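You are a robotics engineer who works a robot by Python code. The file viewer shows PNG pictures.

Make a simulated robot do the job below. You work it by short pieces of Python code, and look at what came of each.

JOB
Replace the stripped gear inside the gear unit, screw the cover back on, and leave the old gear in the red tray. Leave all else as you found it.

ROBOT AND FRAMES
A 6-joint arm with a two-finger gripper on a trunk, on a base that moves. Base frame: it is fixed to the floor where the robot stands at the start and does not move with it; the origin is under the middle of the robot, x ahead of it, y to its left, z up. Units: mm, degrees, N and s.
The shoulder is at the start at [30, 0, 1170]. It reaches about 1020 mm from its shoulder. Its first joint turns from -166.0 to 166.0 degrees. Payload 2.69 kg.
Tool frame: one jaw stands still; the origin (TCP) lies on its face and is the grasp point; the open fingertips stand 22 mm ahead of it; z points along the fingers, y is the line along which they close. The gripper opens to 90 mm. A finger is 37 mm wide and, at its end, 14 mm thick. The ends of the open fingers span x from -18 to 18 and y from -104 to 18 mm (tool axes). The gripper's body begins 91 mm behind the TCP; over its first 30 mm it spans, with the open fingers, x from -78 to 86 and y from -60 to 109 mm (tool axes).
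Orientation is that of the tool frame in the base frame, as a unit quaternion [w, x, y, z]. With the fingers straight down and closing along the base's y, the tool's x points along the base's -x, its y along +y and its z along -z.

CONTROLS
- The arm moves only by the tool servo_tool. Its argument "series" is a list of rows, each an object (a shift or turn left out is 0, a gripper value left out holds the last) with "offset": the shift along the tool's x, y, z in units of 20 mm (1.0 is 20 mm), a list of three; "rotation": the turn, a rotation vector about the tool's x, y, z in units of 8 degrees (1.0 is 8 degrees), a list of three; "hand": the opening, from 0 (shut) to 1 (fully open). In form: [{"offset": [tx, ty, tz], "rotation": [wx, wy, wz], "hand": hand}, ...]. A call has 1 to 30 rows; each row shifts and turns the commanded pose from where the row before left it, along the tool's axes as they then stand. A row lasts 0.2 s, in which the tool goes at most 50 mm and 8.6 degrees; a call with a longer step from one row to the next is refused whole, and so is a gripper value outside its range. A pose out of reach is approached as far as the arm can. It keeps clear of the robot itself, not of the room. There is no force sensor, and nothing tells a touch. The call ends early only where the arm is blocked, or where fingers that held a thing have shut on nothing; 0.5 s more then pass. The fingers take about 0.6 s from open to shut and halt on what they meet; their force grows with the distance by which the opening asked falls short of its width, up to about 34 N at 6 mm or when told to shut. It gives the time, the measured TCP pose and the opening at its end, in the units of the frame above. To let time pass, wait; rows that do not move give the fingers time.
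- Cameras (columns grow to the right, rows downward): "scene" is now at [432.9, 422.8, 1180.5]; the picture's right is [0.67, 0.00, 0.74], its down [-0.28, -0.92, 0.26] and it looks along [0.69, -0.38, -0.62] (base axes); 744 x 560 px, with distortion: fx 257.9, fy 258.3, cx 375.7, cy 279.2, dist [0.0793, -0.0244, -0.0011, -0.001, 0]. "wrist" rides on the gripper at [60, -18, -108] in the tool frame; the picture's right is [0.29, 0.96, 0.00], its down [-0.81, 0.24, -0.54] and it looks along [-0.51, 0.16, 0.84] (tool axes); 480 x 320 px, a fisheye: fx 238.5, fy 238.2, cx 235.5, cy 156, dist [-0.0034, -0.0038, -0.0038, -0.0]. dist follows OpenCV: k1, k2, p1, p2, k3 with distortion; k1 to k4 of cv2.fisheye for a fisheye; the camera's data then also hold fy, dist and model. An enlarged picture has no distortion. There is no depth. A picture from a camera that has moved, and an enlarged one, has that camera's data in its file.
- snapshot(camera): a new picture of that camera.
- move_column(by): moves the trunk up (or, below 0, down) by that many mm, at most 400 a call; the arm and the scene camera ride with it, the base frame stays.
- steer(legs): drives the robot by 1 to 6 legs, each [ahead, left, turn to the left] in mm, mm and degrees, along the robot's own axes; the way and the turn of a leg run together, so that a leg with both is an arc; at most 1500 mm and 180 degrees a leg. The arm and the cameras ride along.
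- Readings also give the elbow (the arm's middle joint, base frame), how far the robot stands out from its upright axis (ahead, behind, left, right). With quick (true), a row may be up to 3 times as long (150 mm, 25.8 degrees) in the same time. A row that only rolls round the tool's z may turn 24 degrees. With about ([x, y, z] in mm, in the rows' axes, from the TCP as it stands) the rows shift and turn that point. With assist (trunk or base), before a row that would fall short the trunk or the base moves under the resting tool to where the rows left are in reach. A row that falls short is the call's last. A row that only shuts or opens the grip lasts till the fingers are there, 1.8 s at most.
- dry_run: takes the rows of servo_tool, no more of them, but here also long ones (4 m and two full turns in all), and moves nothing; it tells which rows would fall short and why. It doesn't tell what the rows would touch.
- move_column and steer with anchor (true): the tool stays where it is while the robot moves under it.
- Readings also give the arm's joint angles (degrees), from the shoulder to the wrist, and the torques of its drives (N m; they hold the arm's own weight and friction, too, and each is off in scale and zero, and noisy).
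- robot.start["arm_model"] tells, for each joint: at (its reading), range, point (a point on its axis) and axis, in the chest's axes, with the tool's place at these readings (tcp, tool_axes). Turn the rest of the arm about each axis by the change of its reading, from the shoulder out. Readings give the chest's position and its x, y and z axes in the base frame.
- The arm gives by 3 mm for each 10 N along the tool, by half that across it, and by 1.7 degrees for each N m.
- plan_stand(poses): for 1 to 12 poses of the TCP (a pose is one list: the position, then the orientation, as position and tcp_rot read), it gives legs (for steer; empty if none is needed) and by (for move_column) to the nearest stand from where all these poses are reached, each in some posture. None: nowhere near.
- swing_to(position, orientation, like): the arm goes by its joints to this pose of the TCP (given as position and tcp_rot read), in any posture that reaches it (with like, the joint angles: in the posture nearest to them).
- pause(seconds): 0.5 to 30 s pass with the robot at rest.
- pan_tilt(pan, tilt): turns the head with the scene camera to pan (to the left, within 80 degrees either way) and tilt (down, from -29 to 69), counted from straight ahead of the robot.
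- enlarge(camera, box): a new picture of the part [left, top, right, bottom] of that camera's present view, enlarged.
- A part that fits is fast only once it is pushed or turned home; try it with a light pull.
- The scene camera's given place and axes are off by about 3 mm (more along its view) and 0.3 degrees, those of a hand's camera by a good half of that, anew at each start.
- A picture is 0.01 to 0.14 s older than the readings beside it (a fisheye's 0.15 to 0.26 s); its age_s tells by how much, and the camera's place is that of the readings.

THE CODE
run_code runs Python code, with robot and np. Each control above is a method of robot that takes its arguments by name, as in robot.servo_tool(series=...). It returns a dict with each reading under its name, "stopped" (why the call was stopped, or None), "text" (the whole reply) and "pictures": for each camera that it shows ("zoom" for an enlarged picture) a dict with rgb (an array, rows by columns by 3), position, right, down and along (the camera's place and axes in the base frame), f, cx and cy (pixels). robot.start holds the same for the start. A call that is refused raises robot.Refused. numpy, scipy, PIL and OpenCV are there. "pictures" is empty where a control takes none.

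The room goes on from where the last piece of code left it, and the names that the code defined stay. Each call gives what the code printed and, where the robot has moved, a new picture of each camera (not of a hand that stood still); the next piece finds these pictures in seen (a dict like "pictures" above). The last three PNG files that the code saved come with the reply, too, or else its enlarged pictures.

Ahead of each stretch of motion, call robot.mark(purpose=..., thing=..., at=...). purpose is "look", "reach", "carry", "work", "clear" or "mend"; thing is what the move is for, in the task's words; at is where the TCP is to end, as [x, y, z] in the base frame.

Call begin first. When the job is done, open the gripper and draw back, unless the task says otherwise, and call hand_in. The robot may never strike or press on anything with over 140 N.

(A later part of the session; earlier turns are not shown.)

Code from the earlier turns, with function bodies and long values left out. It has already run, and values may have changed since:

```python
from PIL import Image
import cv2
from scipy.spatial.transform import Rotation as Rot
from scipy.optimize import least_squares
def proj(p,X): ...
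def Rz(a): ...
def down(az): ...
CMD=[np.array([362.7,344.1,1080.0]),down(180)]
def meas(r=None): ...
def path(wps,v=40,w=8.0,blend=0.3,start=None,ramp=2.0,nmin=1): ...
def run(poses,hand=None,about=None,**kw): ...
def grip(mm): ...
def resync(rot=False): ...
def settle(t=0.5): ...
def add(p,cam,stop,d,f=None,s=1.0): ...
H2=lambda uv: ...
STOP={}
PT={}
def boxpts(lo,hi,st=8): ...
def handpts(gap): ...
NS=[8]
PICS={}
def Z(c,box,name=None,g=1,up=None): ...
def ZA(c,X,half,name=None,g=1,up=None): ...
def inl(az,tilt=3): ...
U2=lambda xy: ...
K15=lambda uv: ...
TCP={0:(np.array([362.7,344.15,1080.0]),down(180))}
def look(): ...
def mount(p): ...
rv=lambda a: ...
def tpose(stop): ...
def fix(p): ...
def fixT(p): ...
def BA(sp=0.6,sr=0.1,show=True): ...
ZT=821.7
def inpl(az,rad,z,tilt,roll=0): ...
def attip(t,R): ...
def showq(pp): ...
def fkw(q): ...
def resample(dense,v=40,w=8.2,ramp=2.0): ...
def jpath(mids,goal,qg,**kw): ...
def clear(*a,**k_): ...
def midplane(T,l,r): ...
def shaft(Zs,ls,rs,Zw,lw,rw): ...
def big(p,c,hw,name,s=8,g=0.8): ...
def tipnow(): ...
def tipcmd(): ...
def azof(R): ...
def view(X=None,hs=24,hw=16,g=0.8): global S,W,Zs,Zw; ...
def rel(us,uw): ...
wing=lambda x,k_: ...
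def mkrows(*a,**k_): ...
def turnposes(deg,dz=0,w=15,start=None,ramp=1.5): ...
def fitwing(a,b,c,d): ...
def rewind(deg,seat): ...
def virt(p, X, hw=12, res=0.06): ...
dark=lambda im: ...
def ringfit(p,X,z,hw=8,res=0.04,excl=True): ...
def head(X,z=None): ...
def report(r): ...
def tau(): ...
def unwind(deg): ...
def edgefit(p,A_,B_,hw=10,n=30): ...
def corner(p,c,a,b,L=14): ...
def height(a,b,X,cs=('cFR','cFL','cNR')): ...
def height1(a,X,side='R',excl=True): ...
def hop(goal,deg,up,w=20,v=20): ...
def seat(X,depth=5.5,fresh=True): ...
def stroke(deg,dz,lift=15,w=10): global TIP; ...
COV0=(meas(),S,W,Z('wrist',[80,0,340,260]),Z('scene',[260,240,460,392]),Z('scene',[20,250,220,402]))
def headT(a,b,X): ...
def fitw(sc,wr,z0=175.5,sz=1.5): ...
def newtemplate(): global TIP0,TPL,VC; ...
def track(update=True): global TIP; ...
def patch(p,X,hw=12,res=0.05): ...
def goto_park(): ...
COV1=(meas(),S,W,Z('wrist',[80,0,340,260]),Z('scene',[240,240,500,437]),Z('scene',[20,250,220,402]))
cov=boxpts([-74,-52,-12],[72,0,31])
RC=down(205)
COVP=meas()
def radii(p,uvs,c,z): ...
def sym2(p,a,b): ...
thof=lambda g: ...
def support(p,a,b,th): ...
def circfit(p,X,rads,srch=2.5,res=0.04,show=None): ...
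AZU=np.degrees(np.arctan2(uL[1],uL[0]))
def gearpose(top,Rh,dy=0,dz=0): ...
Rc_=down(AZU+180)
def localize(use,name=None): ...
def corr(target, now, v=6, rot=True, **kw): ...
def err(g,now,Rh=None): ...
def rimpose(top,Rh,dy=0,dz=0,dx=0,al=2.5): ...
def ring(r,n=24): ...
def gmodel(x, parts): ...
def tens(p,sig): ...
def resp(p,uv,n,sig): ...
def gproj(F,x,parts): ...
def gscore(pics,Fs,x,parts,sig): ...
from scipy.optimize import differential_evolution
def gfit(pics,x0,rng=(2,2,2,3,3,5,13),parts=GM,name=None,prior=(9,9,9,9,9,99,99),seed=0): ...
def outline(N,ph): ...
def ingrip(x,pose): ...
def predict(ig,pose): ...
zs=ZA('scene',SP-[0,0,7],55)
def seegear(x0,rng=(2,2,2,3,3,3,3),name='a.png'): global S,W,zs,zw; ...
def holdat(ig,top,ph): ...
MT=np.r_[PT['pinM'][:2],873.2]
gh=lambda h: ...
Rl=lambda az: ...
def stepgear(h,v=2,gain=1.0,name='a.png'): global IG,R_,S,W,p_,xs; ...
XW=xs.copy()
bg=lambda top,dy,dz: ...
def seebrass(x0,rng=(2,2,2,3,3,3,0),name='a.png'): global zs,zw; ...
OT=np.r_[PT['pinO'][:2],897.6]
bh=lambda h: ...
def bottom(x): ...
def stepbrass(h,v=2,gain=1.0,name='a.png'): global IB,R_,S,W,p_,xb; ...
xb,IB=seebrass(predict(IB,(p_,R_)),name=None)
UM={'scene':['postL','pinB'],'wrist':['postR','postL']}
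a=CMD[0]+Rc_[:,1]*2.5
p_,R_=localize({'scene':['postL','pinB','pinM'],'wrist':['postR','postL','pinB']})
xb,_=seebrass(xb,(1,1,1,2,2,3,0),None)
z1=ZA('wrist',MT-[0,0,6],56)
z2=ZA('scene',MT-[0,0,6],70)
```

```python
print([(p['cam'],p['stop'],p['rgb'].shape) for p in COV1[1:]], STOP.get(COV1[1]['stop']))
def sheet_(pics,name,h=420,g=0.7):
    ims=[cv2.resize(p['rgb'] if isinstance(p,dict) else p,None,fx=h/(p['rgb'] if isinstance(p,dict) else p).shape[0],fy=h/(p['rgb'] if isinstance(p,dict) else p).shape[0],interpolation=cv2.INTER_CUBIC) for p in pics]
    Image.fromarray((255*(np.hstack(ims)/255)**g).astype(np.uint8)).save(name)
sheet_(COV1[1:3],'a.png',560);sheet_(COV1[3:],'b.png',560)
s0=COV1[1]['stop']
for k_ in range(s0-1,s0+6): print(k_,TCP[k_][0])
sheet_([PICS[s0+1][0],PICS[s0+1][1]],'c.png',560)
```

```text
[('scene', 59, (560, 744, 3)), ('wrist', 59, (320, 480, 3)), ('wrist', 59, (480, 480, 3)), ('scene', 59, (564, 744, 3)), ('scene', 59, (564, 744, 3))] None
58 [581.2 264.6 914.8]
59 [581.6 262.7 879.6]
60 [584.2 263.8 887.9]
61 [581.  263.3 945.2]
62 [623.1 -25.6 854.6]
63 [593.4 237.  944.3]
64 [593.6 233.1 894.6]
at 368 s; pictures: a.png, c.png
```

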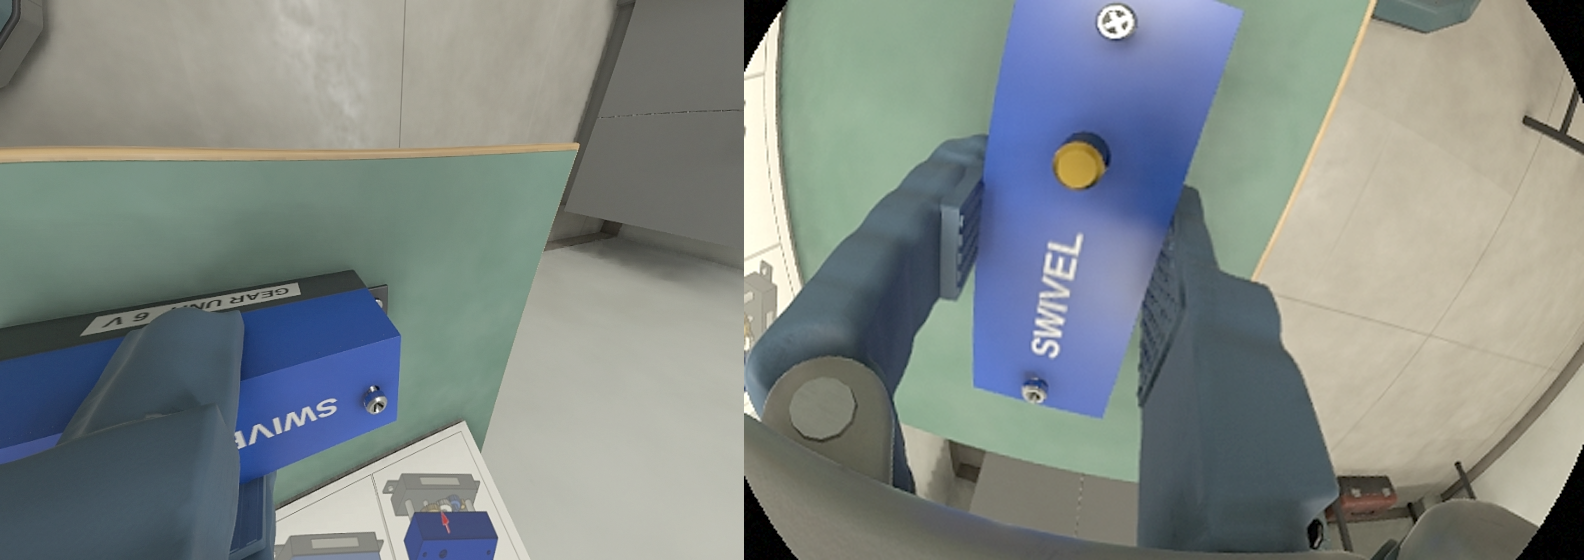

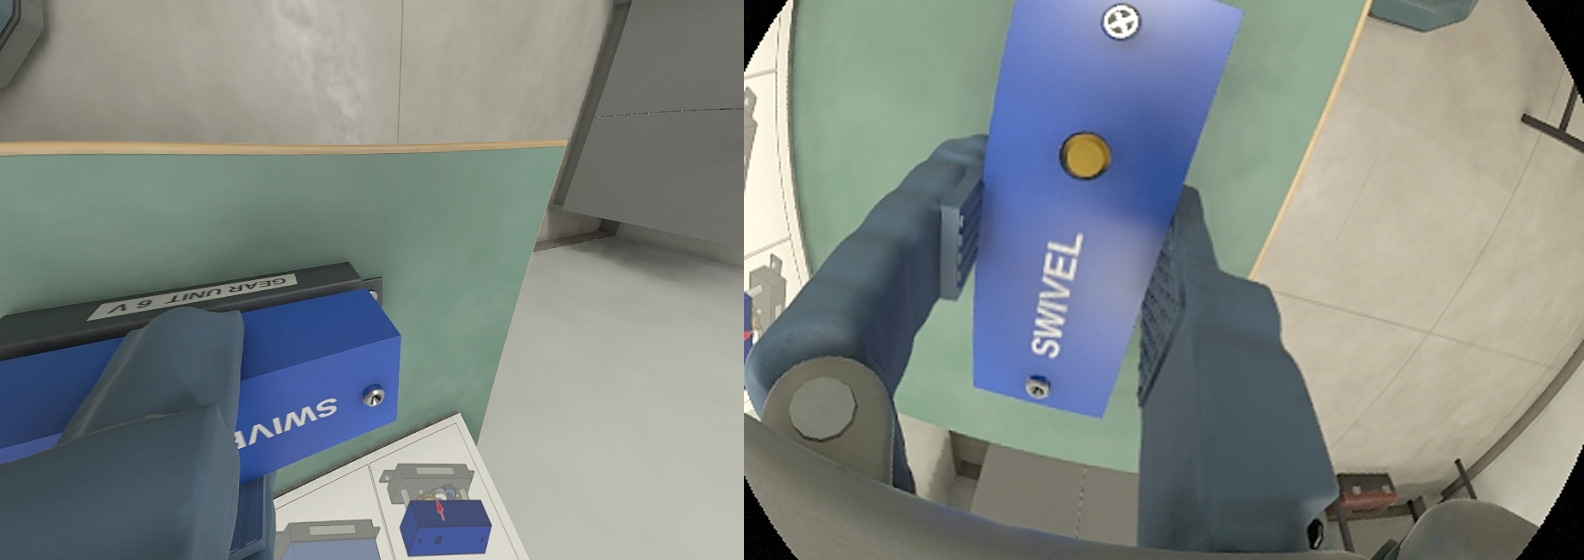

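```python
resync(True)
cp=np.r_[TCP[62][0][:2],852.4];cg=lambda dy,dz:(cp+RC[:,1]*dy+[0,0,dz],RC)
P=path([([625,110,945],down(232)),(cg(6,62)[0]+[3,10,0],RC),cg(6,36),cg(6,7)],v=[32,32,16,9]);print(len(P));c=clear(P,64)
assert c['tall']>8 and c['sheet']>15 and c['cover']>1
robot.mark(purpose='reach',thing='cover',at=[float(x) for x in cp])
run(P,hand={1:64/90});settle();S,W=look()
_gm=gmodel
def seg(a,b,n):
    a,b=np.array(a,float),np.array(b,float);t=(np.arange(n)+.5)/n;return a+t[:,None]*(b-a),np.tile((b-a)/np.linalg.norm(b-a),(n,1))
def covmodel(L=72.1,B=26.05,H=38,rh=7,xh=-26):
    s=[seg((-L,B,0),(L,B,0),60),seg((-L,-B,0),(L,-B,0),60),seg((L,-B,0),(L,B,0),30),seg((-L,-B,0),(-L,B,0),30),seg((-L,B,-H),(L,B,-H),50),seg((L,B,0),(L,B,-H),20)]
    p2,d2=ring(rh,40);s.append((np.c_[p2+[xh,0],np.zeros(40)],np.c_[d2,np.zeros(40)]))
    return dict(P=np.vstack([a for a,b in s]),D=np.vstack([b for a,b in s]))
def RofX(x): return Rot.from_rotvec(np.radians([x[3],x[4],0])).as_matrix()@Rz(x[5])
def gmodel(x,parts):
    if not isinstance(parts,dict): return _gm(x,parts)
    M=RofX(x);return parts['P']@M.T+x[:3],parts['D']@M.T
CM=covmodel()
def covpics(): return [Z('wrist',[135,0,295,160]),Z('wrist',[105,110,255,260]),Z('scene',[225,270,435,430]),Z('scene',[0,290,260,487])]
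cz=covpics();x0=np.r_[cp+RC@[-1,-26,-7.5],0,0,25,0]
xc=gfit(cz,x0,(4,4,3,1,1,2,0),CM,'a.png');IC=ingrip(xc,tpose(NS[0]))
im=Image.open('a.png');im.crop((0,0,1600,800)).save('a.png');im.crop((1600,0,im.width,800)).save('b.png')
```

```text
15
clear {'tall': (42, 14), 'short': (154, 14), 'mid': (325, 14), 'unit': (15, 0), 'sheet': (77, 14), 'driver': (66, 7), 'holder': (81, 14), 'shaft': (69, 7), 'rail1': (49, 14), 'rail2': (83, 14), 'cover': (4, 14), 'table': (15.7, 14)}
t 371.5 stopped None pos [621.5 -23.6 862. ] dpos [ 0.94 -3.44  2.6 ] drot [-0.15 -0.39  0.07] gap 63.5
  q [-15.2, 47.9, 0.0, 103.8, -0.3, 27.8, -9.3] tau [1.66, -25.92, -0.45, -8.28, 0.2, -0.06, -0.41] chest [70.2, -166.8, 1169.4]
t 372.0 stopped None pos [621.6 -23.5 862.3] dpos [ 1.04 -3.34  2.9 ] drot [-0.15 -0.39  0.07] gap 63.5
  q [-15.2, 47.9, 0.0, 103.8, -0.3, 27.8, -9.3] tau [1.82, -26.09, -0.74, -8.32, 0.08, -0.01, -0.36] chest [70.1, -166.8, 1169.5]
stop 96
gear [637.42 -49.5  860.98  -0.18   0.1   25.02  -0.  ] n [84, 103, 87, 13] mad px 0.25 score 178.1
top in tool [ -3.31 -30.25   1.5 ] axis [-0.45 -0.17]
at 372 s; pictures: scene, wrist, a.png
```

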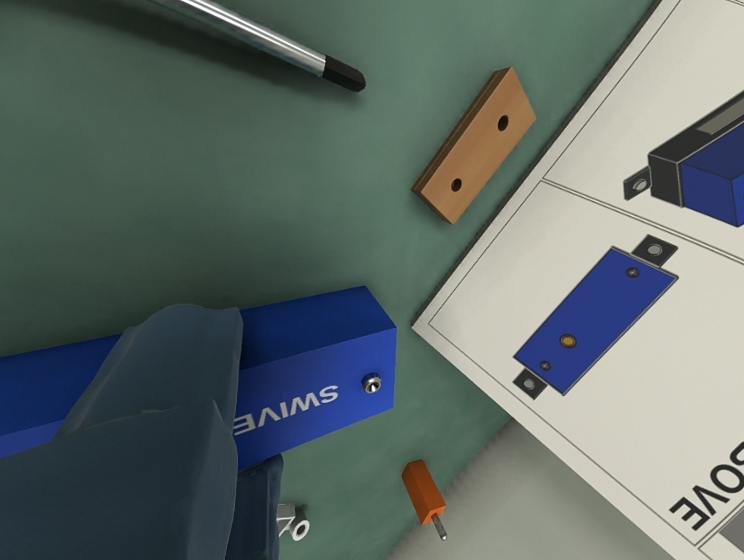

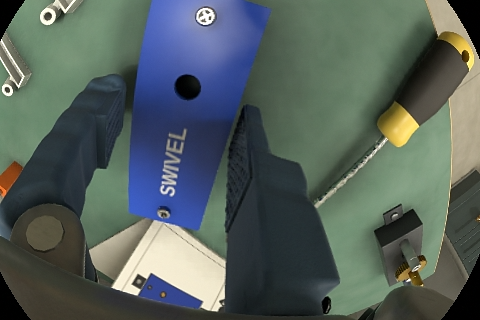

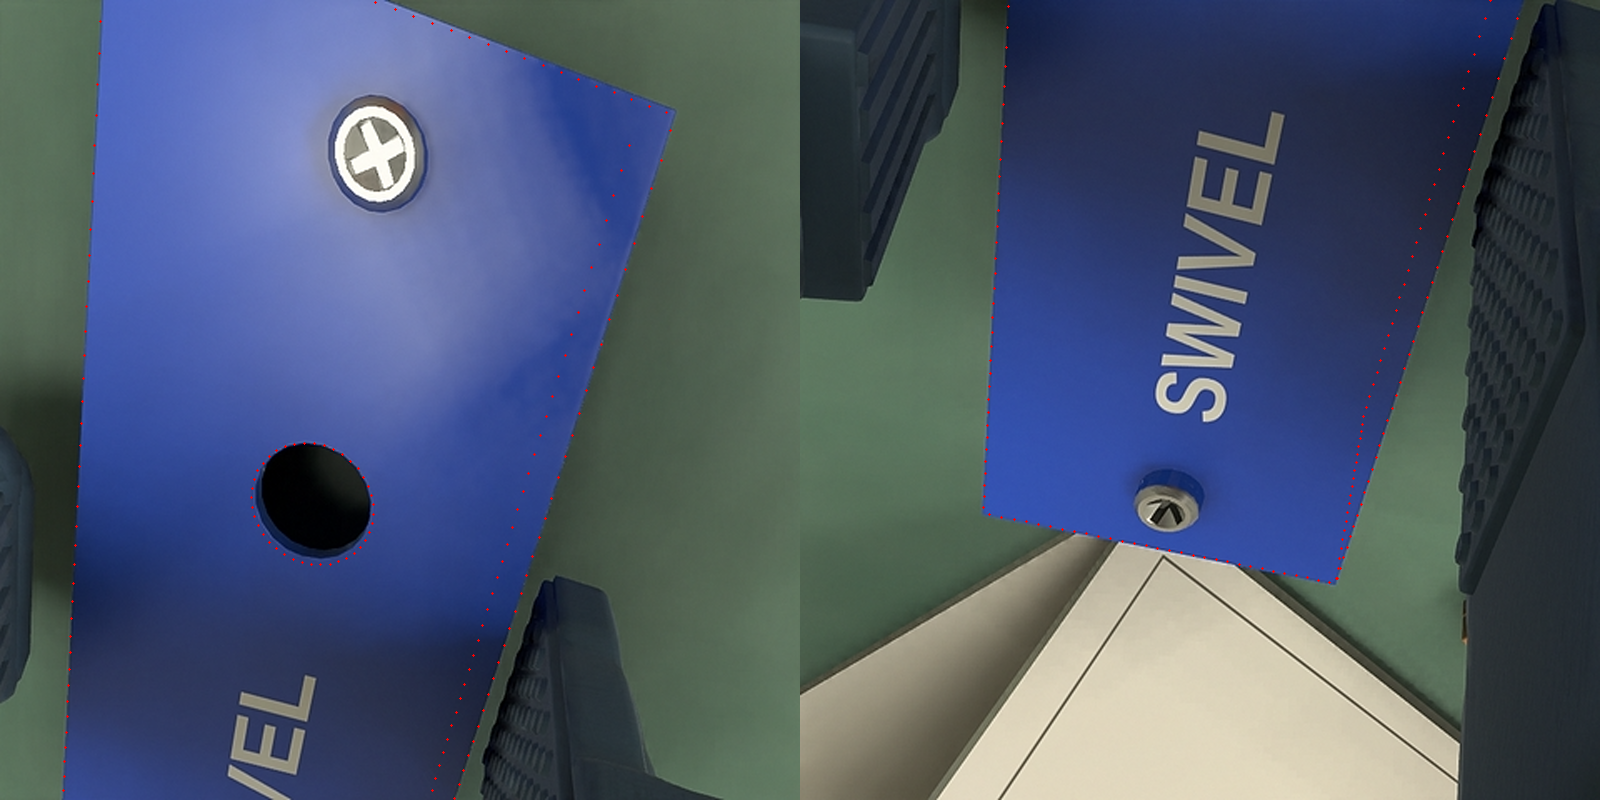

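```python
def cfit(pics,x0,dims,free=False,name=None,ws=(7,4,2,1.5,1.5)):
    Fs=[fix(p) for p in pics];x=np.r_[x0[:6],dims];x0=x.copy()
    for w in ws:
        ob=[];t=np.arange(-w,w+.01,0.125)
        for p,F in zip(pics,Fs):
            M=covmodel(*x[6:]);uv,n=gproj(F,x,M);r=resp(p,uv[:,None]+t[None,:,None]*n[:,None],n[:,None],0.8);j=(r*np.exp(-t**2/w**2/1.5)).argmax(1) if w>2 else r.argmax(1)
            ok=(r.max(1)>5)&(j>0)&(j<len(t)-1)
            if p['cam']=='wrist': ok&=M['P'][:,2]==0
            ob.append((ok,(uv+t[j][:,None]*n)[ok],n[ok]))
        def f(x):
            P,_=gmodel(x,covmodel(*x[6:]));return np.r_[np.concatenate([((proj(F,P[ok])-u)*n).sum(1) for F,(ok,u,n) in zip(Fs,ob) if ok.sum()>1])/0.3,(x-x0)/np.r_[[9]*6,[1 if free else .001]*5]]
        s_=least_squares(f,x,loss='cauchy' if w<3 else 'soft_l1');x=s_.x
    print('cover',np.round(x,2),'n',[int(o[0].sum()) for o in ob],'mad px',round(float(np.median(np.abs(s_.fun[:-11])))*0.3,2))
    if name:
        ims=[]
        for p,F,o in zip(pics,Fs,ob):
            k=600/p['rgb'].shape[0];im=cv2.resize(p['rgb'],None,fx=k,fy=k,interpolation=cv2.INTER_CUBIC)
            for (u,v),g_ in zip((gproj(F,x,covmodel(*x[6:]))[0]+.5)*k-.5,o[0]): cv2.circle(im,(int(round(u)),int(round(v))),1,(255,0,0) if g_ else (255,255,0),-1)
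            ims.append(im)
        Image.fromarray(np.hstack(ims[:3])).save(name)
    return np.r_[x[:6],0],x[6:]
xc,DIM=cfit(cz,xc,[72.2,26.05,38,6.6,-26.3],True,'a.png');IC=ingrip(xc,tpose(NS[0]))
pm=(PT['postR']+PT['postL'])/2;u_=(PT['postL']-PT['postR']);print(np.linalg.norm(u_),np.degrees(np.arctan2(u_[1],u_[0])));u_/=np.linalg.norm(u_);print(pm,(PT['pinO']-pm)@u_,np.cross(u_,PT['pinO']-pm)[2],(xb[:3]-pm)@u_,np.cross(u_,xb[:3]-pm)[2])
x59,_=cfit(list(COV1[1:]),np.r_[pm[:2],886.4,0,0,AZU],DIM);IC59=ingrip(x59,tpose(59))
```

```text
cover [637.23 -49.61 860.96  -0.09   0.1   25.05  72.27  26.09  39.64   6.57 -26.17] n [123, 104, 109, 29] mad px 0.24
top in tool [ -3.09 -30.26   1.52] axis [-0.41 -0.26]
120.3449493257907 75.25787851642872
[607.73 257.9  883.7 ] -25.91095431665125 0.03909078998750104 -25.87247452625343 0.2528967814648082
cover [606.95 256.67 885.71   0.16   0.51  75.63  72.27  26.09  39.64   6.57 -26.17] n [138, 169, 189, 102, 10] mad px 0.37
top in tool [ -0.52 -26.04  -6.14] axis [ 0.11 -0.46]
at 372 s; pictures: a.png
```

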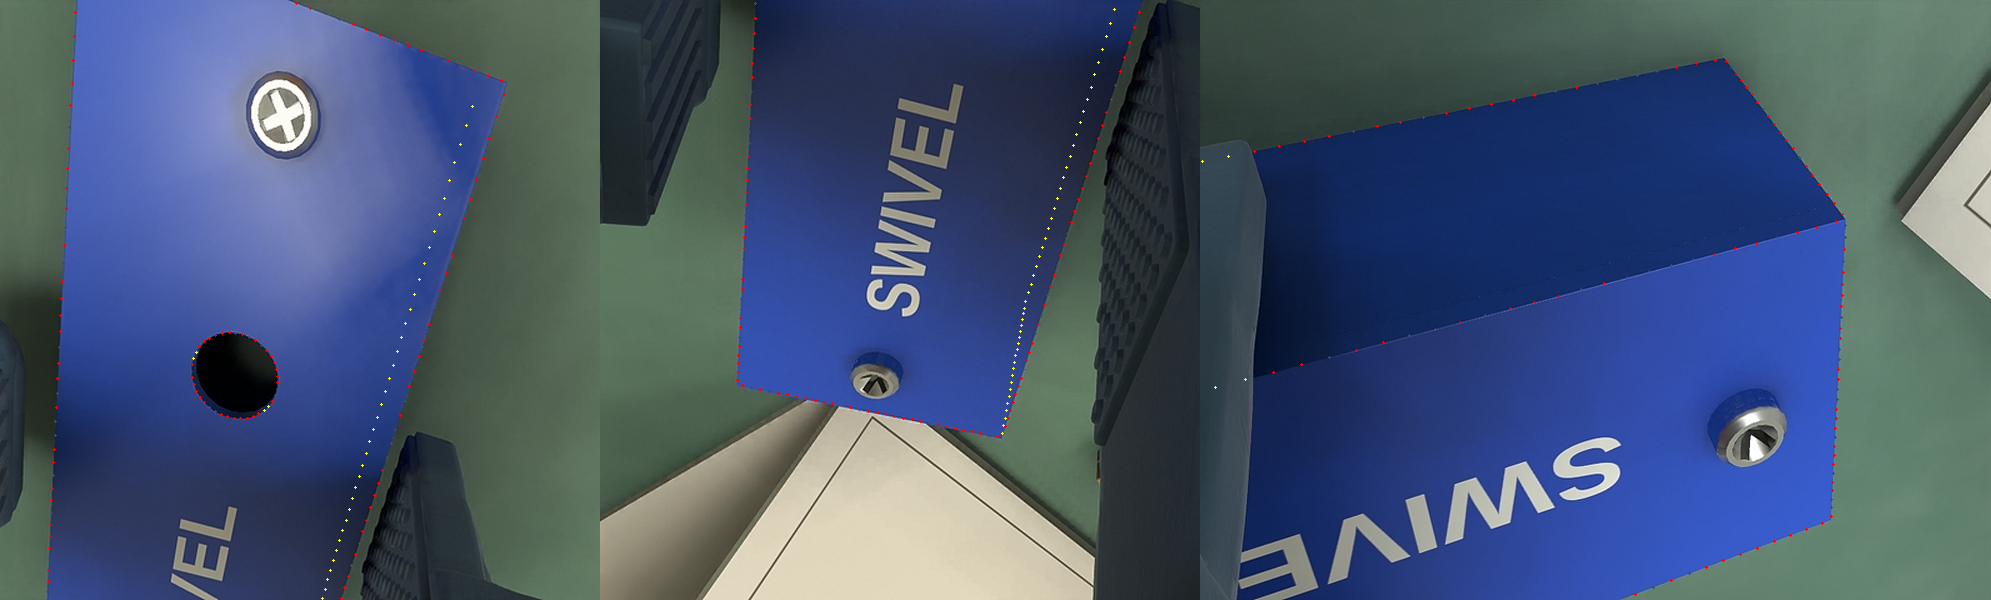

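```python
Rg_=down(xc[5]+180);gc=(xc[:3]-Rg_@[-0.5,-26.6,-6.5],Rg_)
corr(gc,meas(),v=4,hand=57/90);grip(0);settle();S,W=look()
cz=covpics();xc,_=cfit(cz,xc,DIM,name='a.png',ws=(12,7,4,2,1.5));IC=ingrip(xc,tpose(NS[0]))
# base landmarks from earlier localized pictures
UR=Rz(AZU);UO=np.r_[pm[:2],0]
def rect(p,Y,x0,x1,z0,z1,res=0.15):
    X_,Z_=np.meshgrid(np.arange(x0,x1,res),np.arange(z1,z0,-res));P=np.stack([X_,np.full_like(X_,Y),Z_],-1).reshape(-1,3)@UR.T+UO
    uv=proj(fix(p),P).reshape(X_.shape+(2,)).astype(np.float32);return cv2.remap(p['rgb'],uv[...,0],uv[...,1],cv2.INTER_CUBIC)
Image.fromarray((255*(np.vstack([rect(p,26.1,-95,95,815,855) for p in (PICS[74][0],PICS[87][0],PICS[95][0],z2)])/255)**0.6).astype(np.uint8)).save('b.png')
```

```text
t 373.2 stopped None pos [623.9 -23.4 852.1] dpos [-0.58 -1.02  0.54] drot [ 0.1  -0.45  0.21] gap 56.6
  q [-14.9, 49.4, 0.0, 102.5, 0.6, 27.8, -10.4] tau [1.5, -25.34, -0.83, -8.21, 0.03, 0.1, -0.46] chest [70.1, -166.7, 1169.5]
t 374.4 stopped None pos [624.1 -23.4 851.9] dpos [-0.38 -1.02  0.34] drot [-0.04 -0.36  0.09] gap 51.5
  q [-15.0, 49.4, 0.0, 102.4, 0.4, 28.0, -10.1] tau [1.32, -26.13, -0.37, -7.69, 0.27, -0.17, -0.38] chest [70.0, -166.9, 1169.5]
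t 374.9 stopped None pos [624.1 -23.3 852. ] dpos [-0.38 -0.92  0.44] drot [-0.04 -0.36  0.09] gap 51.5
  q [-15.0, 49.4, 0.0, 102.4, 0.5, 28.0, -10.2] tau [1.4, -25.73, -0.36, -7.11, 0.19, -0.38, -0.46] chest [70.0, -166.8, 1169.5]
stop 97
cover [637.39 -49.28 859.22  -0.09   0.27  25.29  72.27  26.09  39.64   6.57 -26.17] n [3, 31, 19, 4] mad px 0.17
top in tool [ -1.04 -29.15  -7.27] axis [-0.31  0.07]
at 375 s; pictures: scene, wrist, a.png, b.png
```

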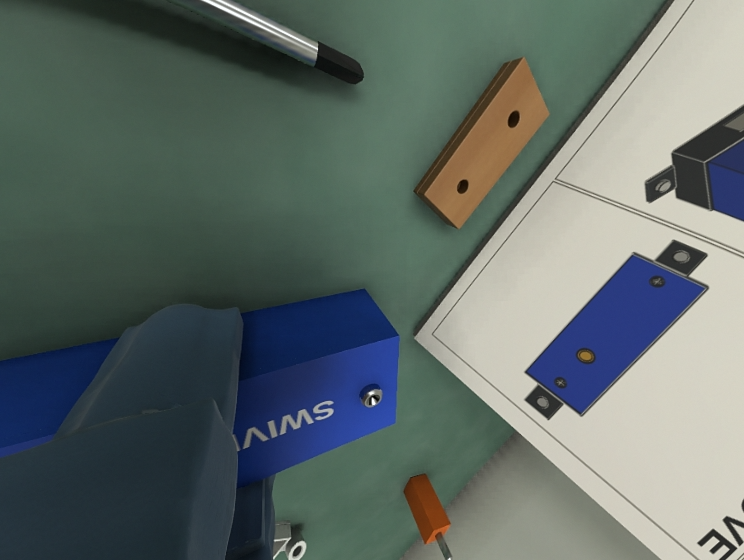

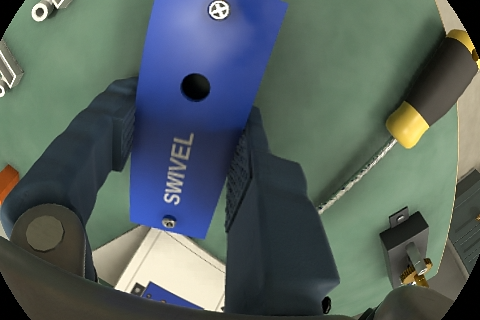

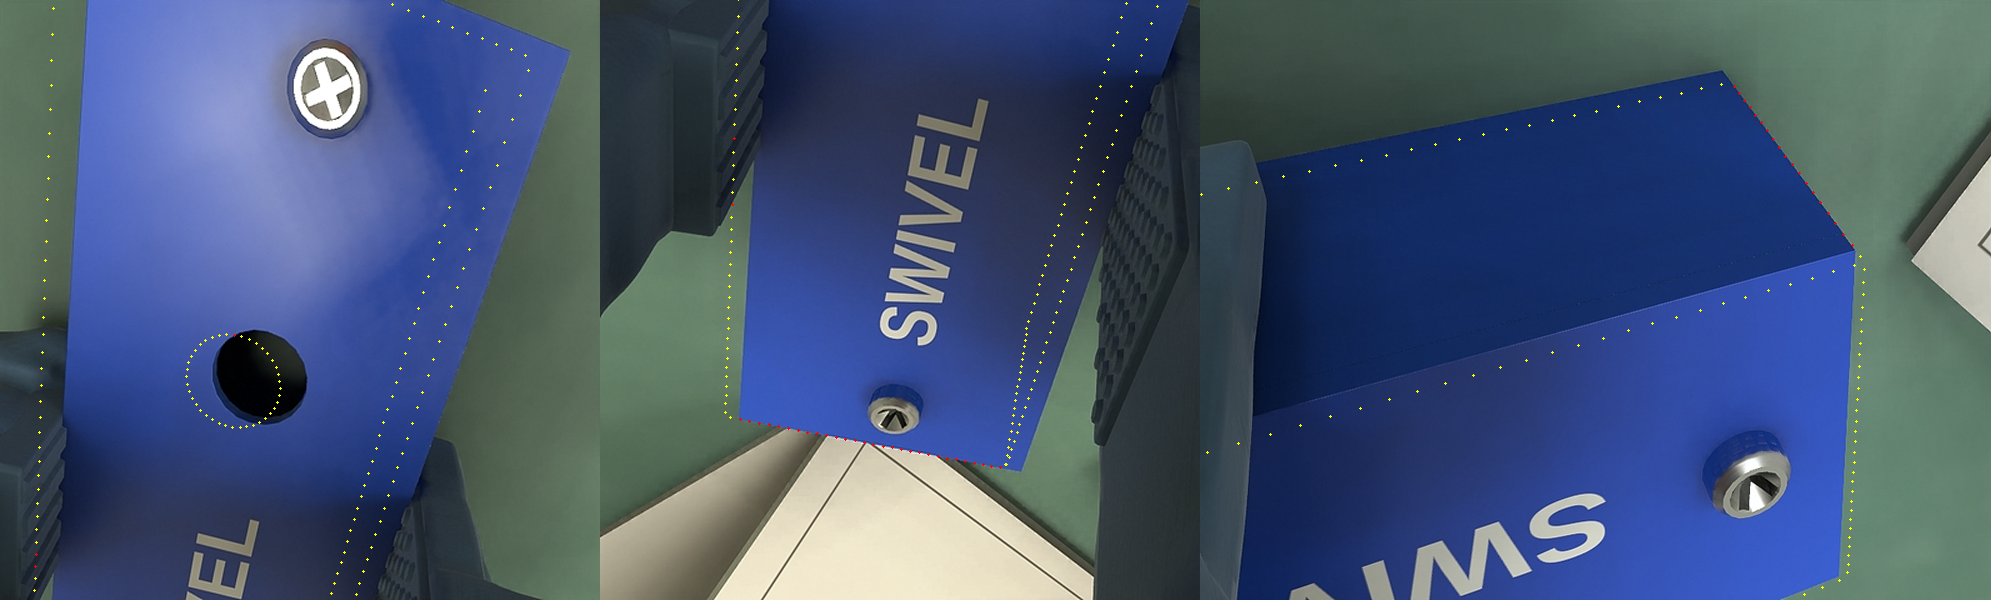

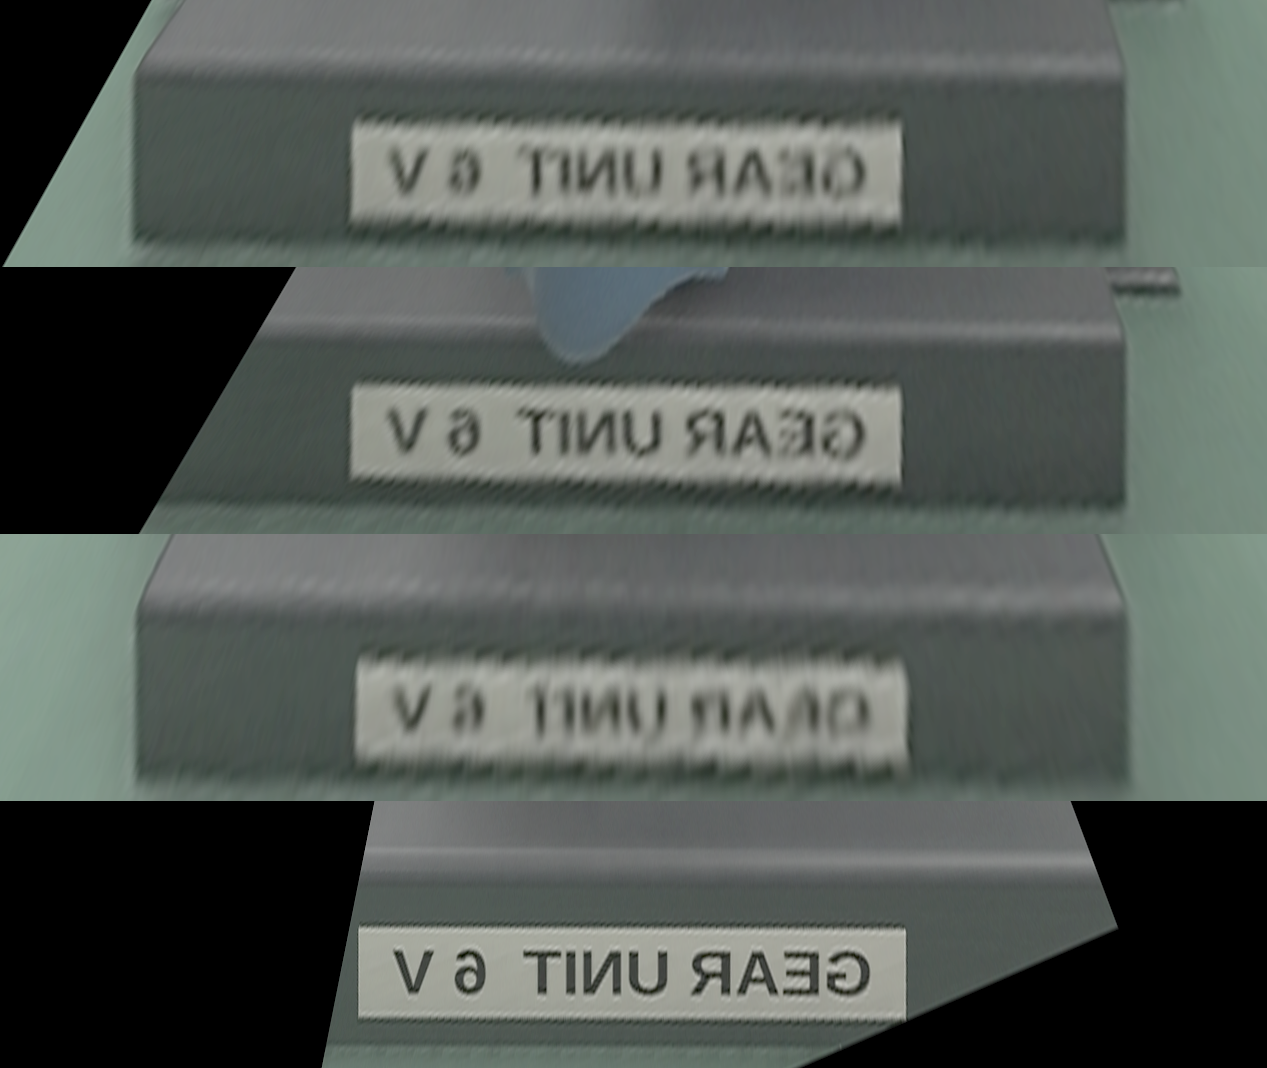

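```python
xc,_=cfit(cz,predict(IC59,tpose(NS[0])),DIM);IC=ingrip(xc,tpose(NS[0]))
def basemodel(d):
    Yf,x0,x1,z0,z1,Yb,xe0,xe1=d
    s=[seg((x0,Yf,z0),(x1,Yf,z0),50),seg((x0,Yf,z1),(x1,Yf,z1),50),seg((x0,Yf,z0+1.5),(x0,Yf,z1-1.5),16),seg((x1,Yf,z0+1.5),(x1,Yf,z1-1.5),16),seg((-70,Yb,ZT),(70,Yb,ZT),50),
       seg((xe0,26.8,824),(xe0,26.8,843),20),seg((xe1,26.8,824),(xe1,26.8,843),20)]
    return dict(P=np.vstack([a for a,b in s]),D=np.vstack([b for a,b in s]))
XU=np.r_[UO,0,0,AZU]
def edges(p,F,x,M,w,thr=5):
    t=np.arange(-w,w+.01,0.0625);uv,n=gproj(F,x,M);r=resp(p,uv[:,None]+t[None,:,None]*n[:,None],n[:,None],0.8);j=r.argmax(1);ok=(r.max(1)>thr)&(j>0)&(j<len(t)-1)
    wt=np.maximum(r-0.7*r.max(1)[:,None],0)*(np.abs(t[None]-t[j][:,None])<1.5)+1e-9;tj=(wt*t).sum(1)/wt.sum(1)
    return ok,(uv+tj[:,None]*n)[ok],n[ok]
bp=[PICS[k_][0] for k_ in (72,73,74,83,84,85,86,87,90,91,92,93,94,95)]+[z2];Fb=[fix(p) for p in bp]
d=np.array([28.1,-40.8,40.8,825.5,840,28,-74,74])
for w in (2.5,1.5,1.2):
    ob=[edges(p,F,XU,basemodel(d),w) for p,F in zip(bp,Fb)]
    def f(d):
        P,_=gmodel(XU,basemodel(d));return np.concatenate([((proj(F,P[ok])-u)*n).sum(1) for F,(ok,u,n) in zip(Fb,ob) if ok.sum()>1])/0.3
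    s_=least_squares(f,d,loss='soft_l1');d=s_.x;print(d,np.median(np.abs(s_.fun))*.3,[int(o[0].sum()) for o in ob])
BD=basemodel(d)
LUG={}
for nm,sx in (('lugR',-1),('lugL',1)):
    ims=[]
    for p in (PICS[74][0],PICS[90][0],PICS[95][0],PICS[90][1],PICS[95][1]): ims.append(patch(p,UO+UR@[sx*86,0,825],12,0.08))
    LUG[nm]=np.hstack(ims)
Image.fromarray(np.vstack(list(LUG.values()))).save('a.png')
sheet_([PICS[61][0],PICS[61][1]],'c.png',560)
```

```text
cover [634.27 -46.98 860.15  -0.31  -0.02  24.97  72.27  26.09  39.64   6.57 -26.17] n [103, 92, 96, 24] mad px 0.25
top in tool [  0.82 -25.74  -8.2 ] axis [-0.14  0.4 ]
[ 27.58 -40.35  39.96 826.79 840.62  27.22 -73.7   73.36] 0.11873352531073811 [156, 160, 196, 200, 194, 191, 182, 165, 195, 193, 190, 193, 196, 199, 70]
[ 27.44 -40.43  39.95 826.75 840.43  27.13 -73.7   73.35] 0.12756006560043168 [198, 201, 195, 192, 193, 186, 190, 198, 199, 197, 199, 194, 194, 203, 96]
[ 27.41 -40.47  39.96 826.71 840.35  27.13 -73.7   73.34] 0.13040808328999537 [197, 201, 193, 200, 197, 190, 192, 200, 193, 194, 193, 191, 197, 199, 119]
at 375 s; pictures: a.png, c.png
```

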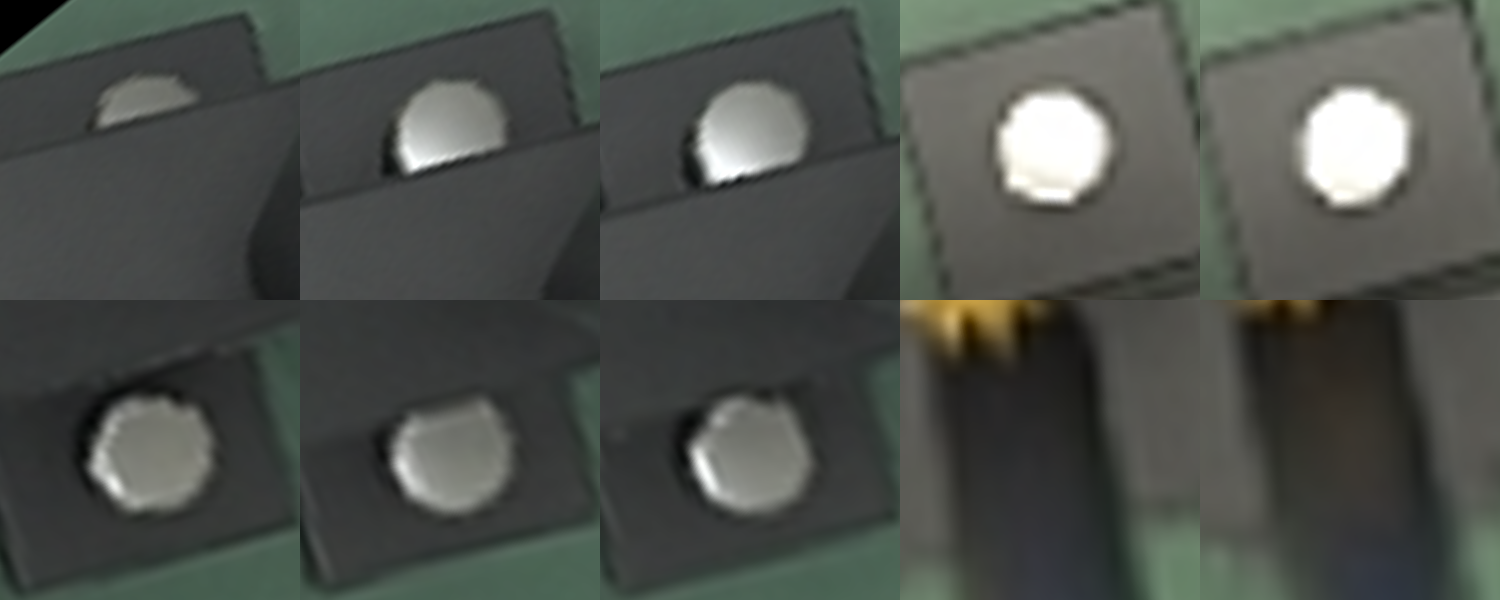

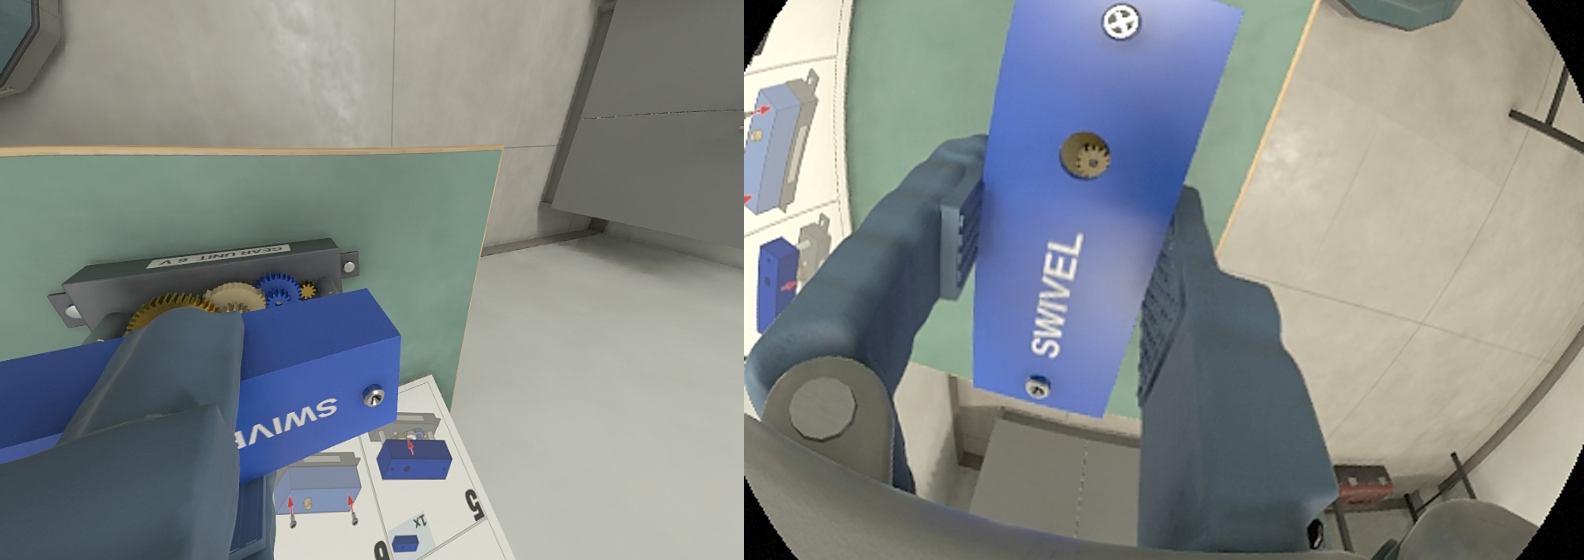

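```python
def locbase(st_=None,extra=(),quiet=False):
    st_=NS[0] if st_ is None else st_;STOP[st_]=np.zeros(6)
    for w,pics in ((6,[PICS[st_][0]]),(3,[PICS[st_][0]]),(2,[PICS[st_][0]]+list(extra)),(1.5,[PICS[st_][0]]+list(extra))):
        if w==6:
            F=fix(pics[0]);best=differential_evolution(lambda v:-gscore(pics,[F],XU-np.r_[v,0,0,0],BD,1.0),[(-4,4)]*3,popsize=10,maxiter=30,seed=0,polish=False).x;STOP[st_]=np.r_[best,0,0,0];continue
        ob=[edges(p,fix(p),XU,BD,min(w,2)) for p in pics];P,_=gmodel(XU,BD)
        def f(x):
            STOP[st_]=x;return np.r_[np.concatenate([((proj(fix(p),P[ok])-u)*n).sum(1) for p,(ok,u,n) in zip(pics,ob) if ok.sum()>1])/0.5,x/[1.5,1.5,1.5,.06,.06,.08]-[0,0,0,0,0,-1.2]]
        s_=least_squares(f,STOP[st_],loss='soft_l1');STOP[st_]=s_.x
    if not quiet: print('base fix',s_.x,[int(o[0].sum()) for o in ob],round(float(np.median(np.abs(s_.fun))*.5),2))
    return tpose(st_)
for k_ in (73,74,84,87,91,95):
    o=STOP[k_].copy();locbase(k_,quiet=True);print(k_,STOP[k_]-o);STOP[k_]=o
print('seated cover',predict(IC59,locbase(59)));print(predict(IC59,locbase(60)))
CT=np.r_[pm[:2],886.4];ch_=lambda h:holdat(IC,CT+[0,0,h],AZU);print(ch_(0))
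resync(True)
P=path([(CMD[0]+[0,0,45],CMD[1]),([622,70,945],down(222)),(ch_(70)[0],ch_(0)[1]),ch_(45)],v=[14,28,28,8],w=6);print(len(P));c=clear(P,52,cov,skip=('cover',))
print([np.round(p[0]).tolist() for p in P])
```

```text
73 [ 0.06  0.01  0.09  0.1   0.05 -0.1 ]
74 [ 0.18 -0.    0.   -0.01  0.04 -0.03]
84 [ 0.03 -0.05 -0.04  0.09 -0.02 -0.06]
87 [-0.03 -0.05  0.07  0.14 -0.02 -0.08]
91 [ 0.13  0.01 -0.14 -0.05  0.04 -0.04]
95 [ 0.06  0.12 -0.29 -0.13 -0.   -0.05]
base fix [-0.15  1.96  1.01  0.04  0.04 -0.24] [190] 0.08
seated cover [606.77 258.51 886.7    0.2    0.55  75.39  -0.24]
base fix [-0.59  0.78  0.57  0.02  0.01 -0.11] [202] 0.07
[608.94 258.37 894.46   0.29   0.75  75.27  -0.36]
(array([582.98, 265.23, 878.38]), array([[-0.25, -0.97, -0.01],
       [-0.97,  0.25,  0.  ],
       [-0.  ,  0.01, -1.  ]]))
19
clear {'tall': (43, 0), 'short': (151, 0), 'mid': (332, 0), 'unit': (-6, 18), 'sheet': (27, 0), 'driver': (60, 8), 'holder': (47, 0), 'shaft': (60, 5), 'rail1': (49, 0), 'rail2': (91, 0), 'table': (4.6, 0)}
[[624.0, -23.0, 857.0], [624.0, -23.0, 870.0], [624.0, -23.0, 883.0], [624.0, -17.0, 897.0], [624.0, 1.0, 910.0], [623.0, 26.0, 922.0], [622.0, 50.0, 934.0], [620.0, 75.0, 943.0], [616.0, 102.0, 946.0], [610.0, 128.0, 946.0], [605.0, 155.0, 946.0], [600.0, 182.0, 947.0], [594.0, 209.0, 947.0], [589.0, 236.0, 948.0], [585.0, 257.0, 947.0], [583.0, 265.0, 941.0], [583.0, 265.0, 934.0], [583.0, 265.0, 927.0], [583.0, 265.0, 923.0]]
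at 375 s; pictures: none, as the robot has not moved
```

```python
robot.mark(purpose='carry',thing='cover',at=[float(x) for x in ch_(0)[0]])
run(P)
def seecover(name=None):
    global S,W,xc,IC,p_,R_,cz,zbase
    settle();S,W=look();zbase=ZA('scene',UO+UR@[0,27,833],100);p_,R_=locbase(extra=[zbase])
    cz=covpics();xc,_=cfit(cz,predict(IC,(p_,R_)),DIM,name=name);IC=ingrip(xc,(p_,R_));M=RofX(xc)
    print('cover from seat',xc[:3]-CT,'yaw',round(xc[5]-AZU,2),'hole',xc[:3]+M@[-26.1,0,0]-OT,'R',xc[:3]+M@[-60.15,0,0]-PT['postR'],'L',xc[:3]+M@[60.15,0,0]-PT['postL'])
seecover('a.png')
```

```text
t 379.1 stopped None pos [585.8 266.6 924.6] dpos [2.82 1.37 1.22] drot [-0.25  0.22 -0.22] gap 51.5
  q [-41.1, 52.6, 0.0, 79.2, 0.5, 48.4, -34.0] tau [1.52, -29.7, -1.0, -10.78, 0.17, 0.05, -0.44] chest [69.5, -165.9, 1169.8]
t 379.6 stopped None pos [585.9 266.6 924.5] dpos [2.92 1.37 1.12] drot [-0.25  0.22 -0.22] gap 51.5
  q [-41.1, 52.6, 0.0, 79.2, 0.5, 48.4, -34.0] tau [0.78, -29.79, -0.56, -10.68, 0.09, 0.13, -0.4] chest [69.6, -165.9, 1169.7]
stop 98
base fix [ 0.12  0.67  0.51  0.06  0.2  -0.22] [194, 200] 0.16
cover [610.88 259.75 932.71  -0.34   0.58  74.71  72.27  26.09  39.64   6.57 -26.17] n [100, 61, 93, 24] mad px 0.26
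top in tool [  0.81 -25.86  -8.04] axis [-0.33  0.29]
cover from seat [ 3.15  1.85 46.31] yaw -0.55 hole [ 2.9   1.72 35.33] R [ 2.6   2.02 49.51] L [ 3.7   1.68 48.52]
at 380 s; pictures: scene, wrist, a.png
```

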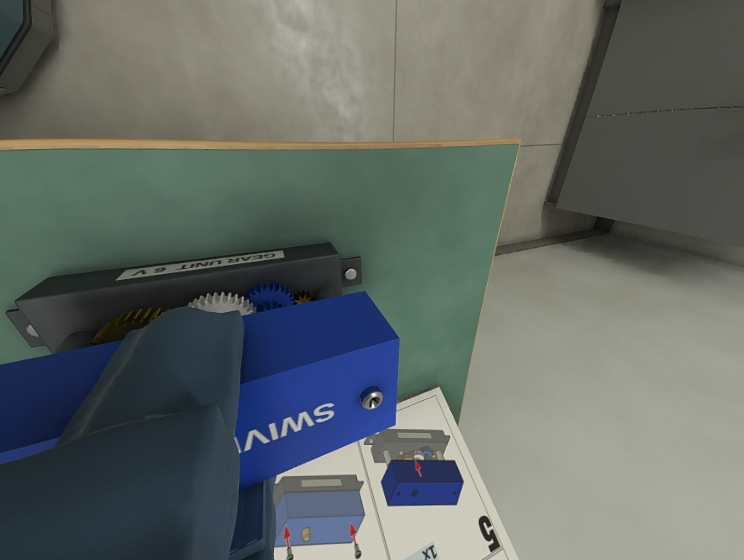

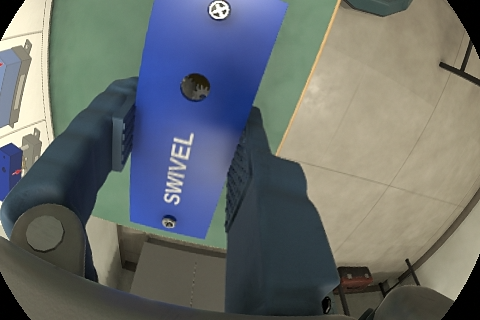

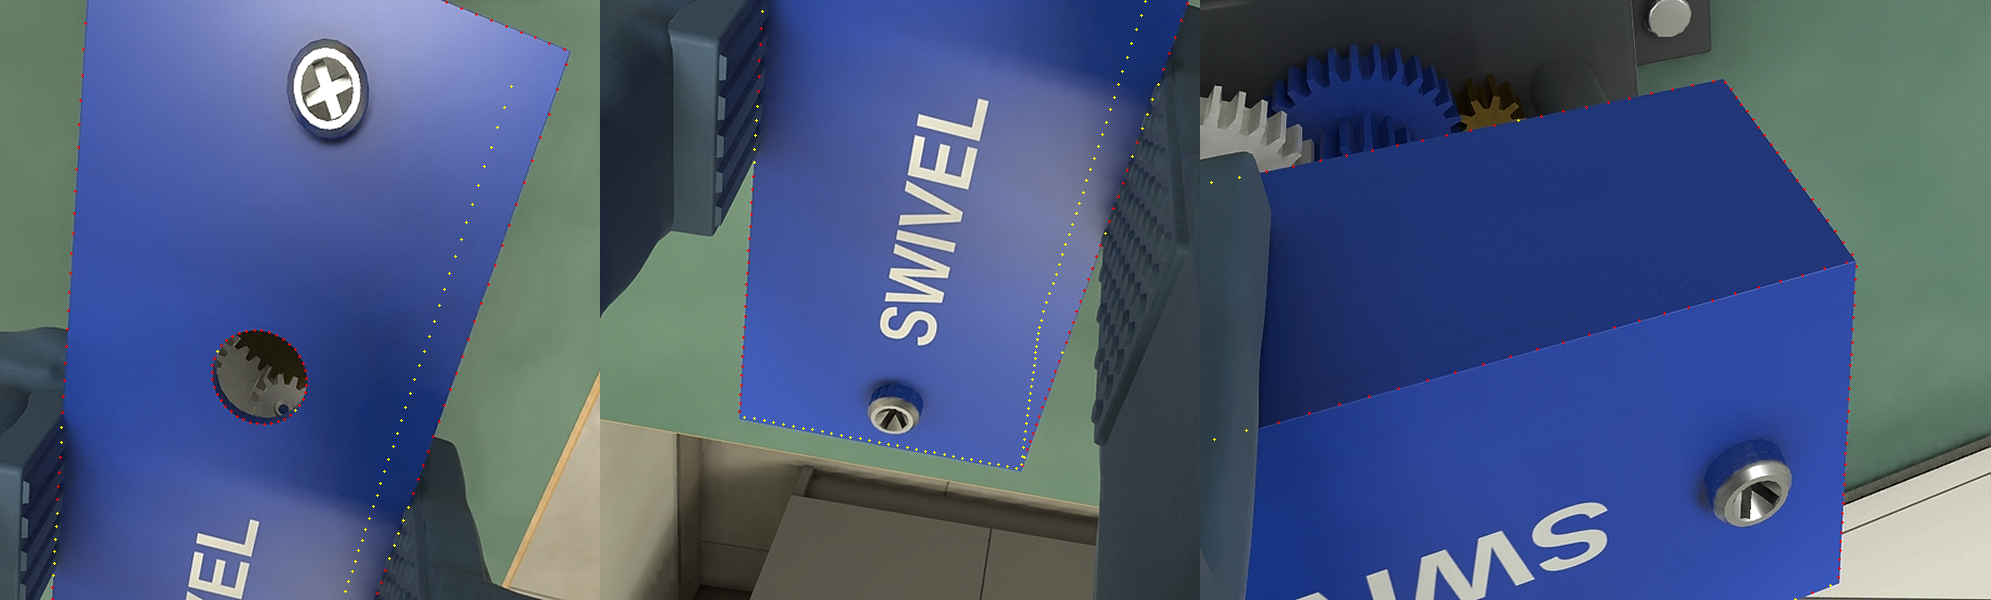

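```python
def covcmd(h,gain=1.0):
    g=ch_(h);d=g[0]-p_;d[:2]*=gain;dR=Rot.from_rotvec(Rot.from_matrix(g[1]@R_.T).as_rotvec()*gain).as_matrix();return CMD[0]+d,dR@CMD[1]
run(path([covcmd(40,0.85),covcmd(17.5,0.85)],v=[3,5]));seecover();Z('wrist',[165,58,225,118],'a.png',0.6)
```

```text
t 381.7 stopped None pos [583.9 264.9 894.3] dpos [ 3.59  1.4  -0.06] drot [-0.27  0.19 -0.21] gap 51.5
  q [-41.2, 54.7, 0.0, 80.5, 0.3, 44.4, -34.4] tau [0.92, -30.36, -0.19, -9.92, 0.1, -0.03, -0.37] chest [69.7, -165.8, 1169.7]
t 382.2 stopped None pos [583.8 264.8 894.5] dpos [3.49 1.3  0.14] drot [-0.27  0.19 -0.21] gap 51.5
  q [-41.2, 54.6, 0.0, 80.5, 0.3, 44.4, -34.4] tau [1.14, -29.59, -0.67, -9.97, 0.23, 0.05, -0.42] chest [69.6, -165.9, 1169.7]
stop 99
base fix [-0.67 -0.14  0.18  0.17  0.33 -0.19] [204, 181] 0.17
cover [607.99 257.31 902.5    0.05   0.22  75.23  72.27  26.09  39.64   6.57 -26.17] n [98, 60, 93, 24] mad px 0.29
top in tool [  0.81 -25.84  -8.04] axis [-0.32  0.25]
cover from seat [ 0.26 -0.58 16.1 ] yaw -0.03 hole [ 0.24 -0.77  4.9 ] R [ 0.24 -0.56 18.8 ] L [ 0.28 -0.61 18.8 ]
at 382 s; pictures: scene, wrist, a.png
```

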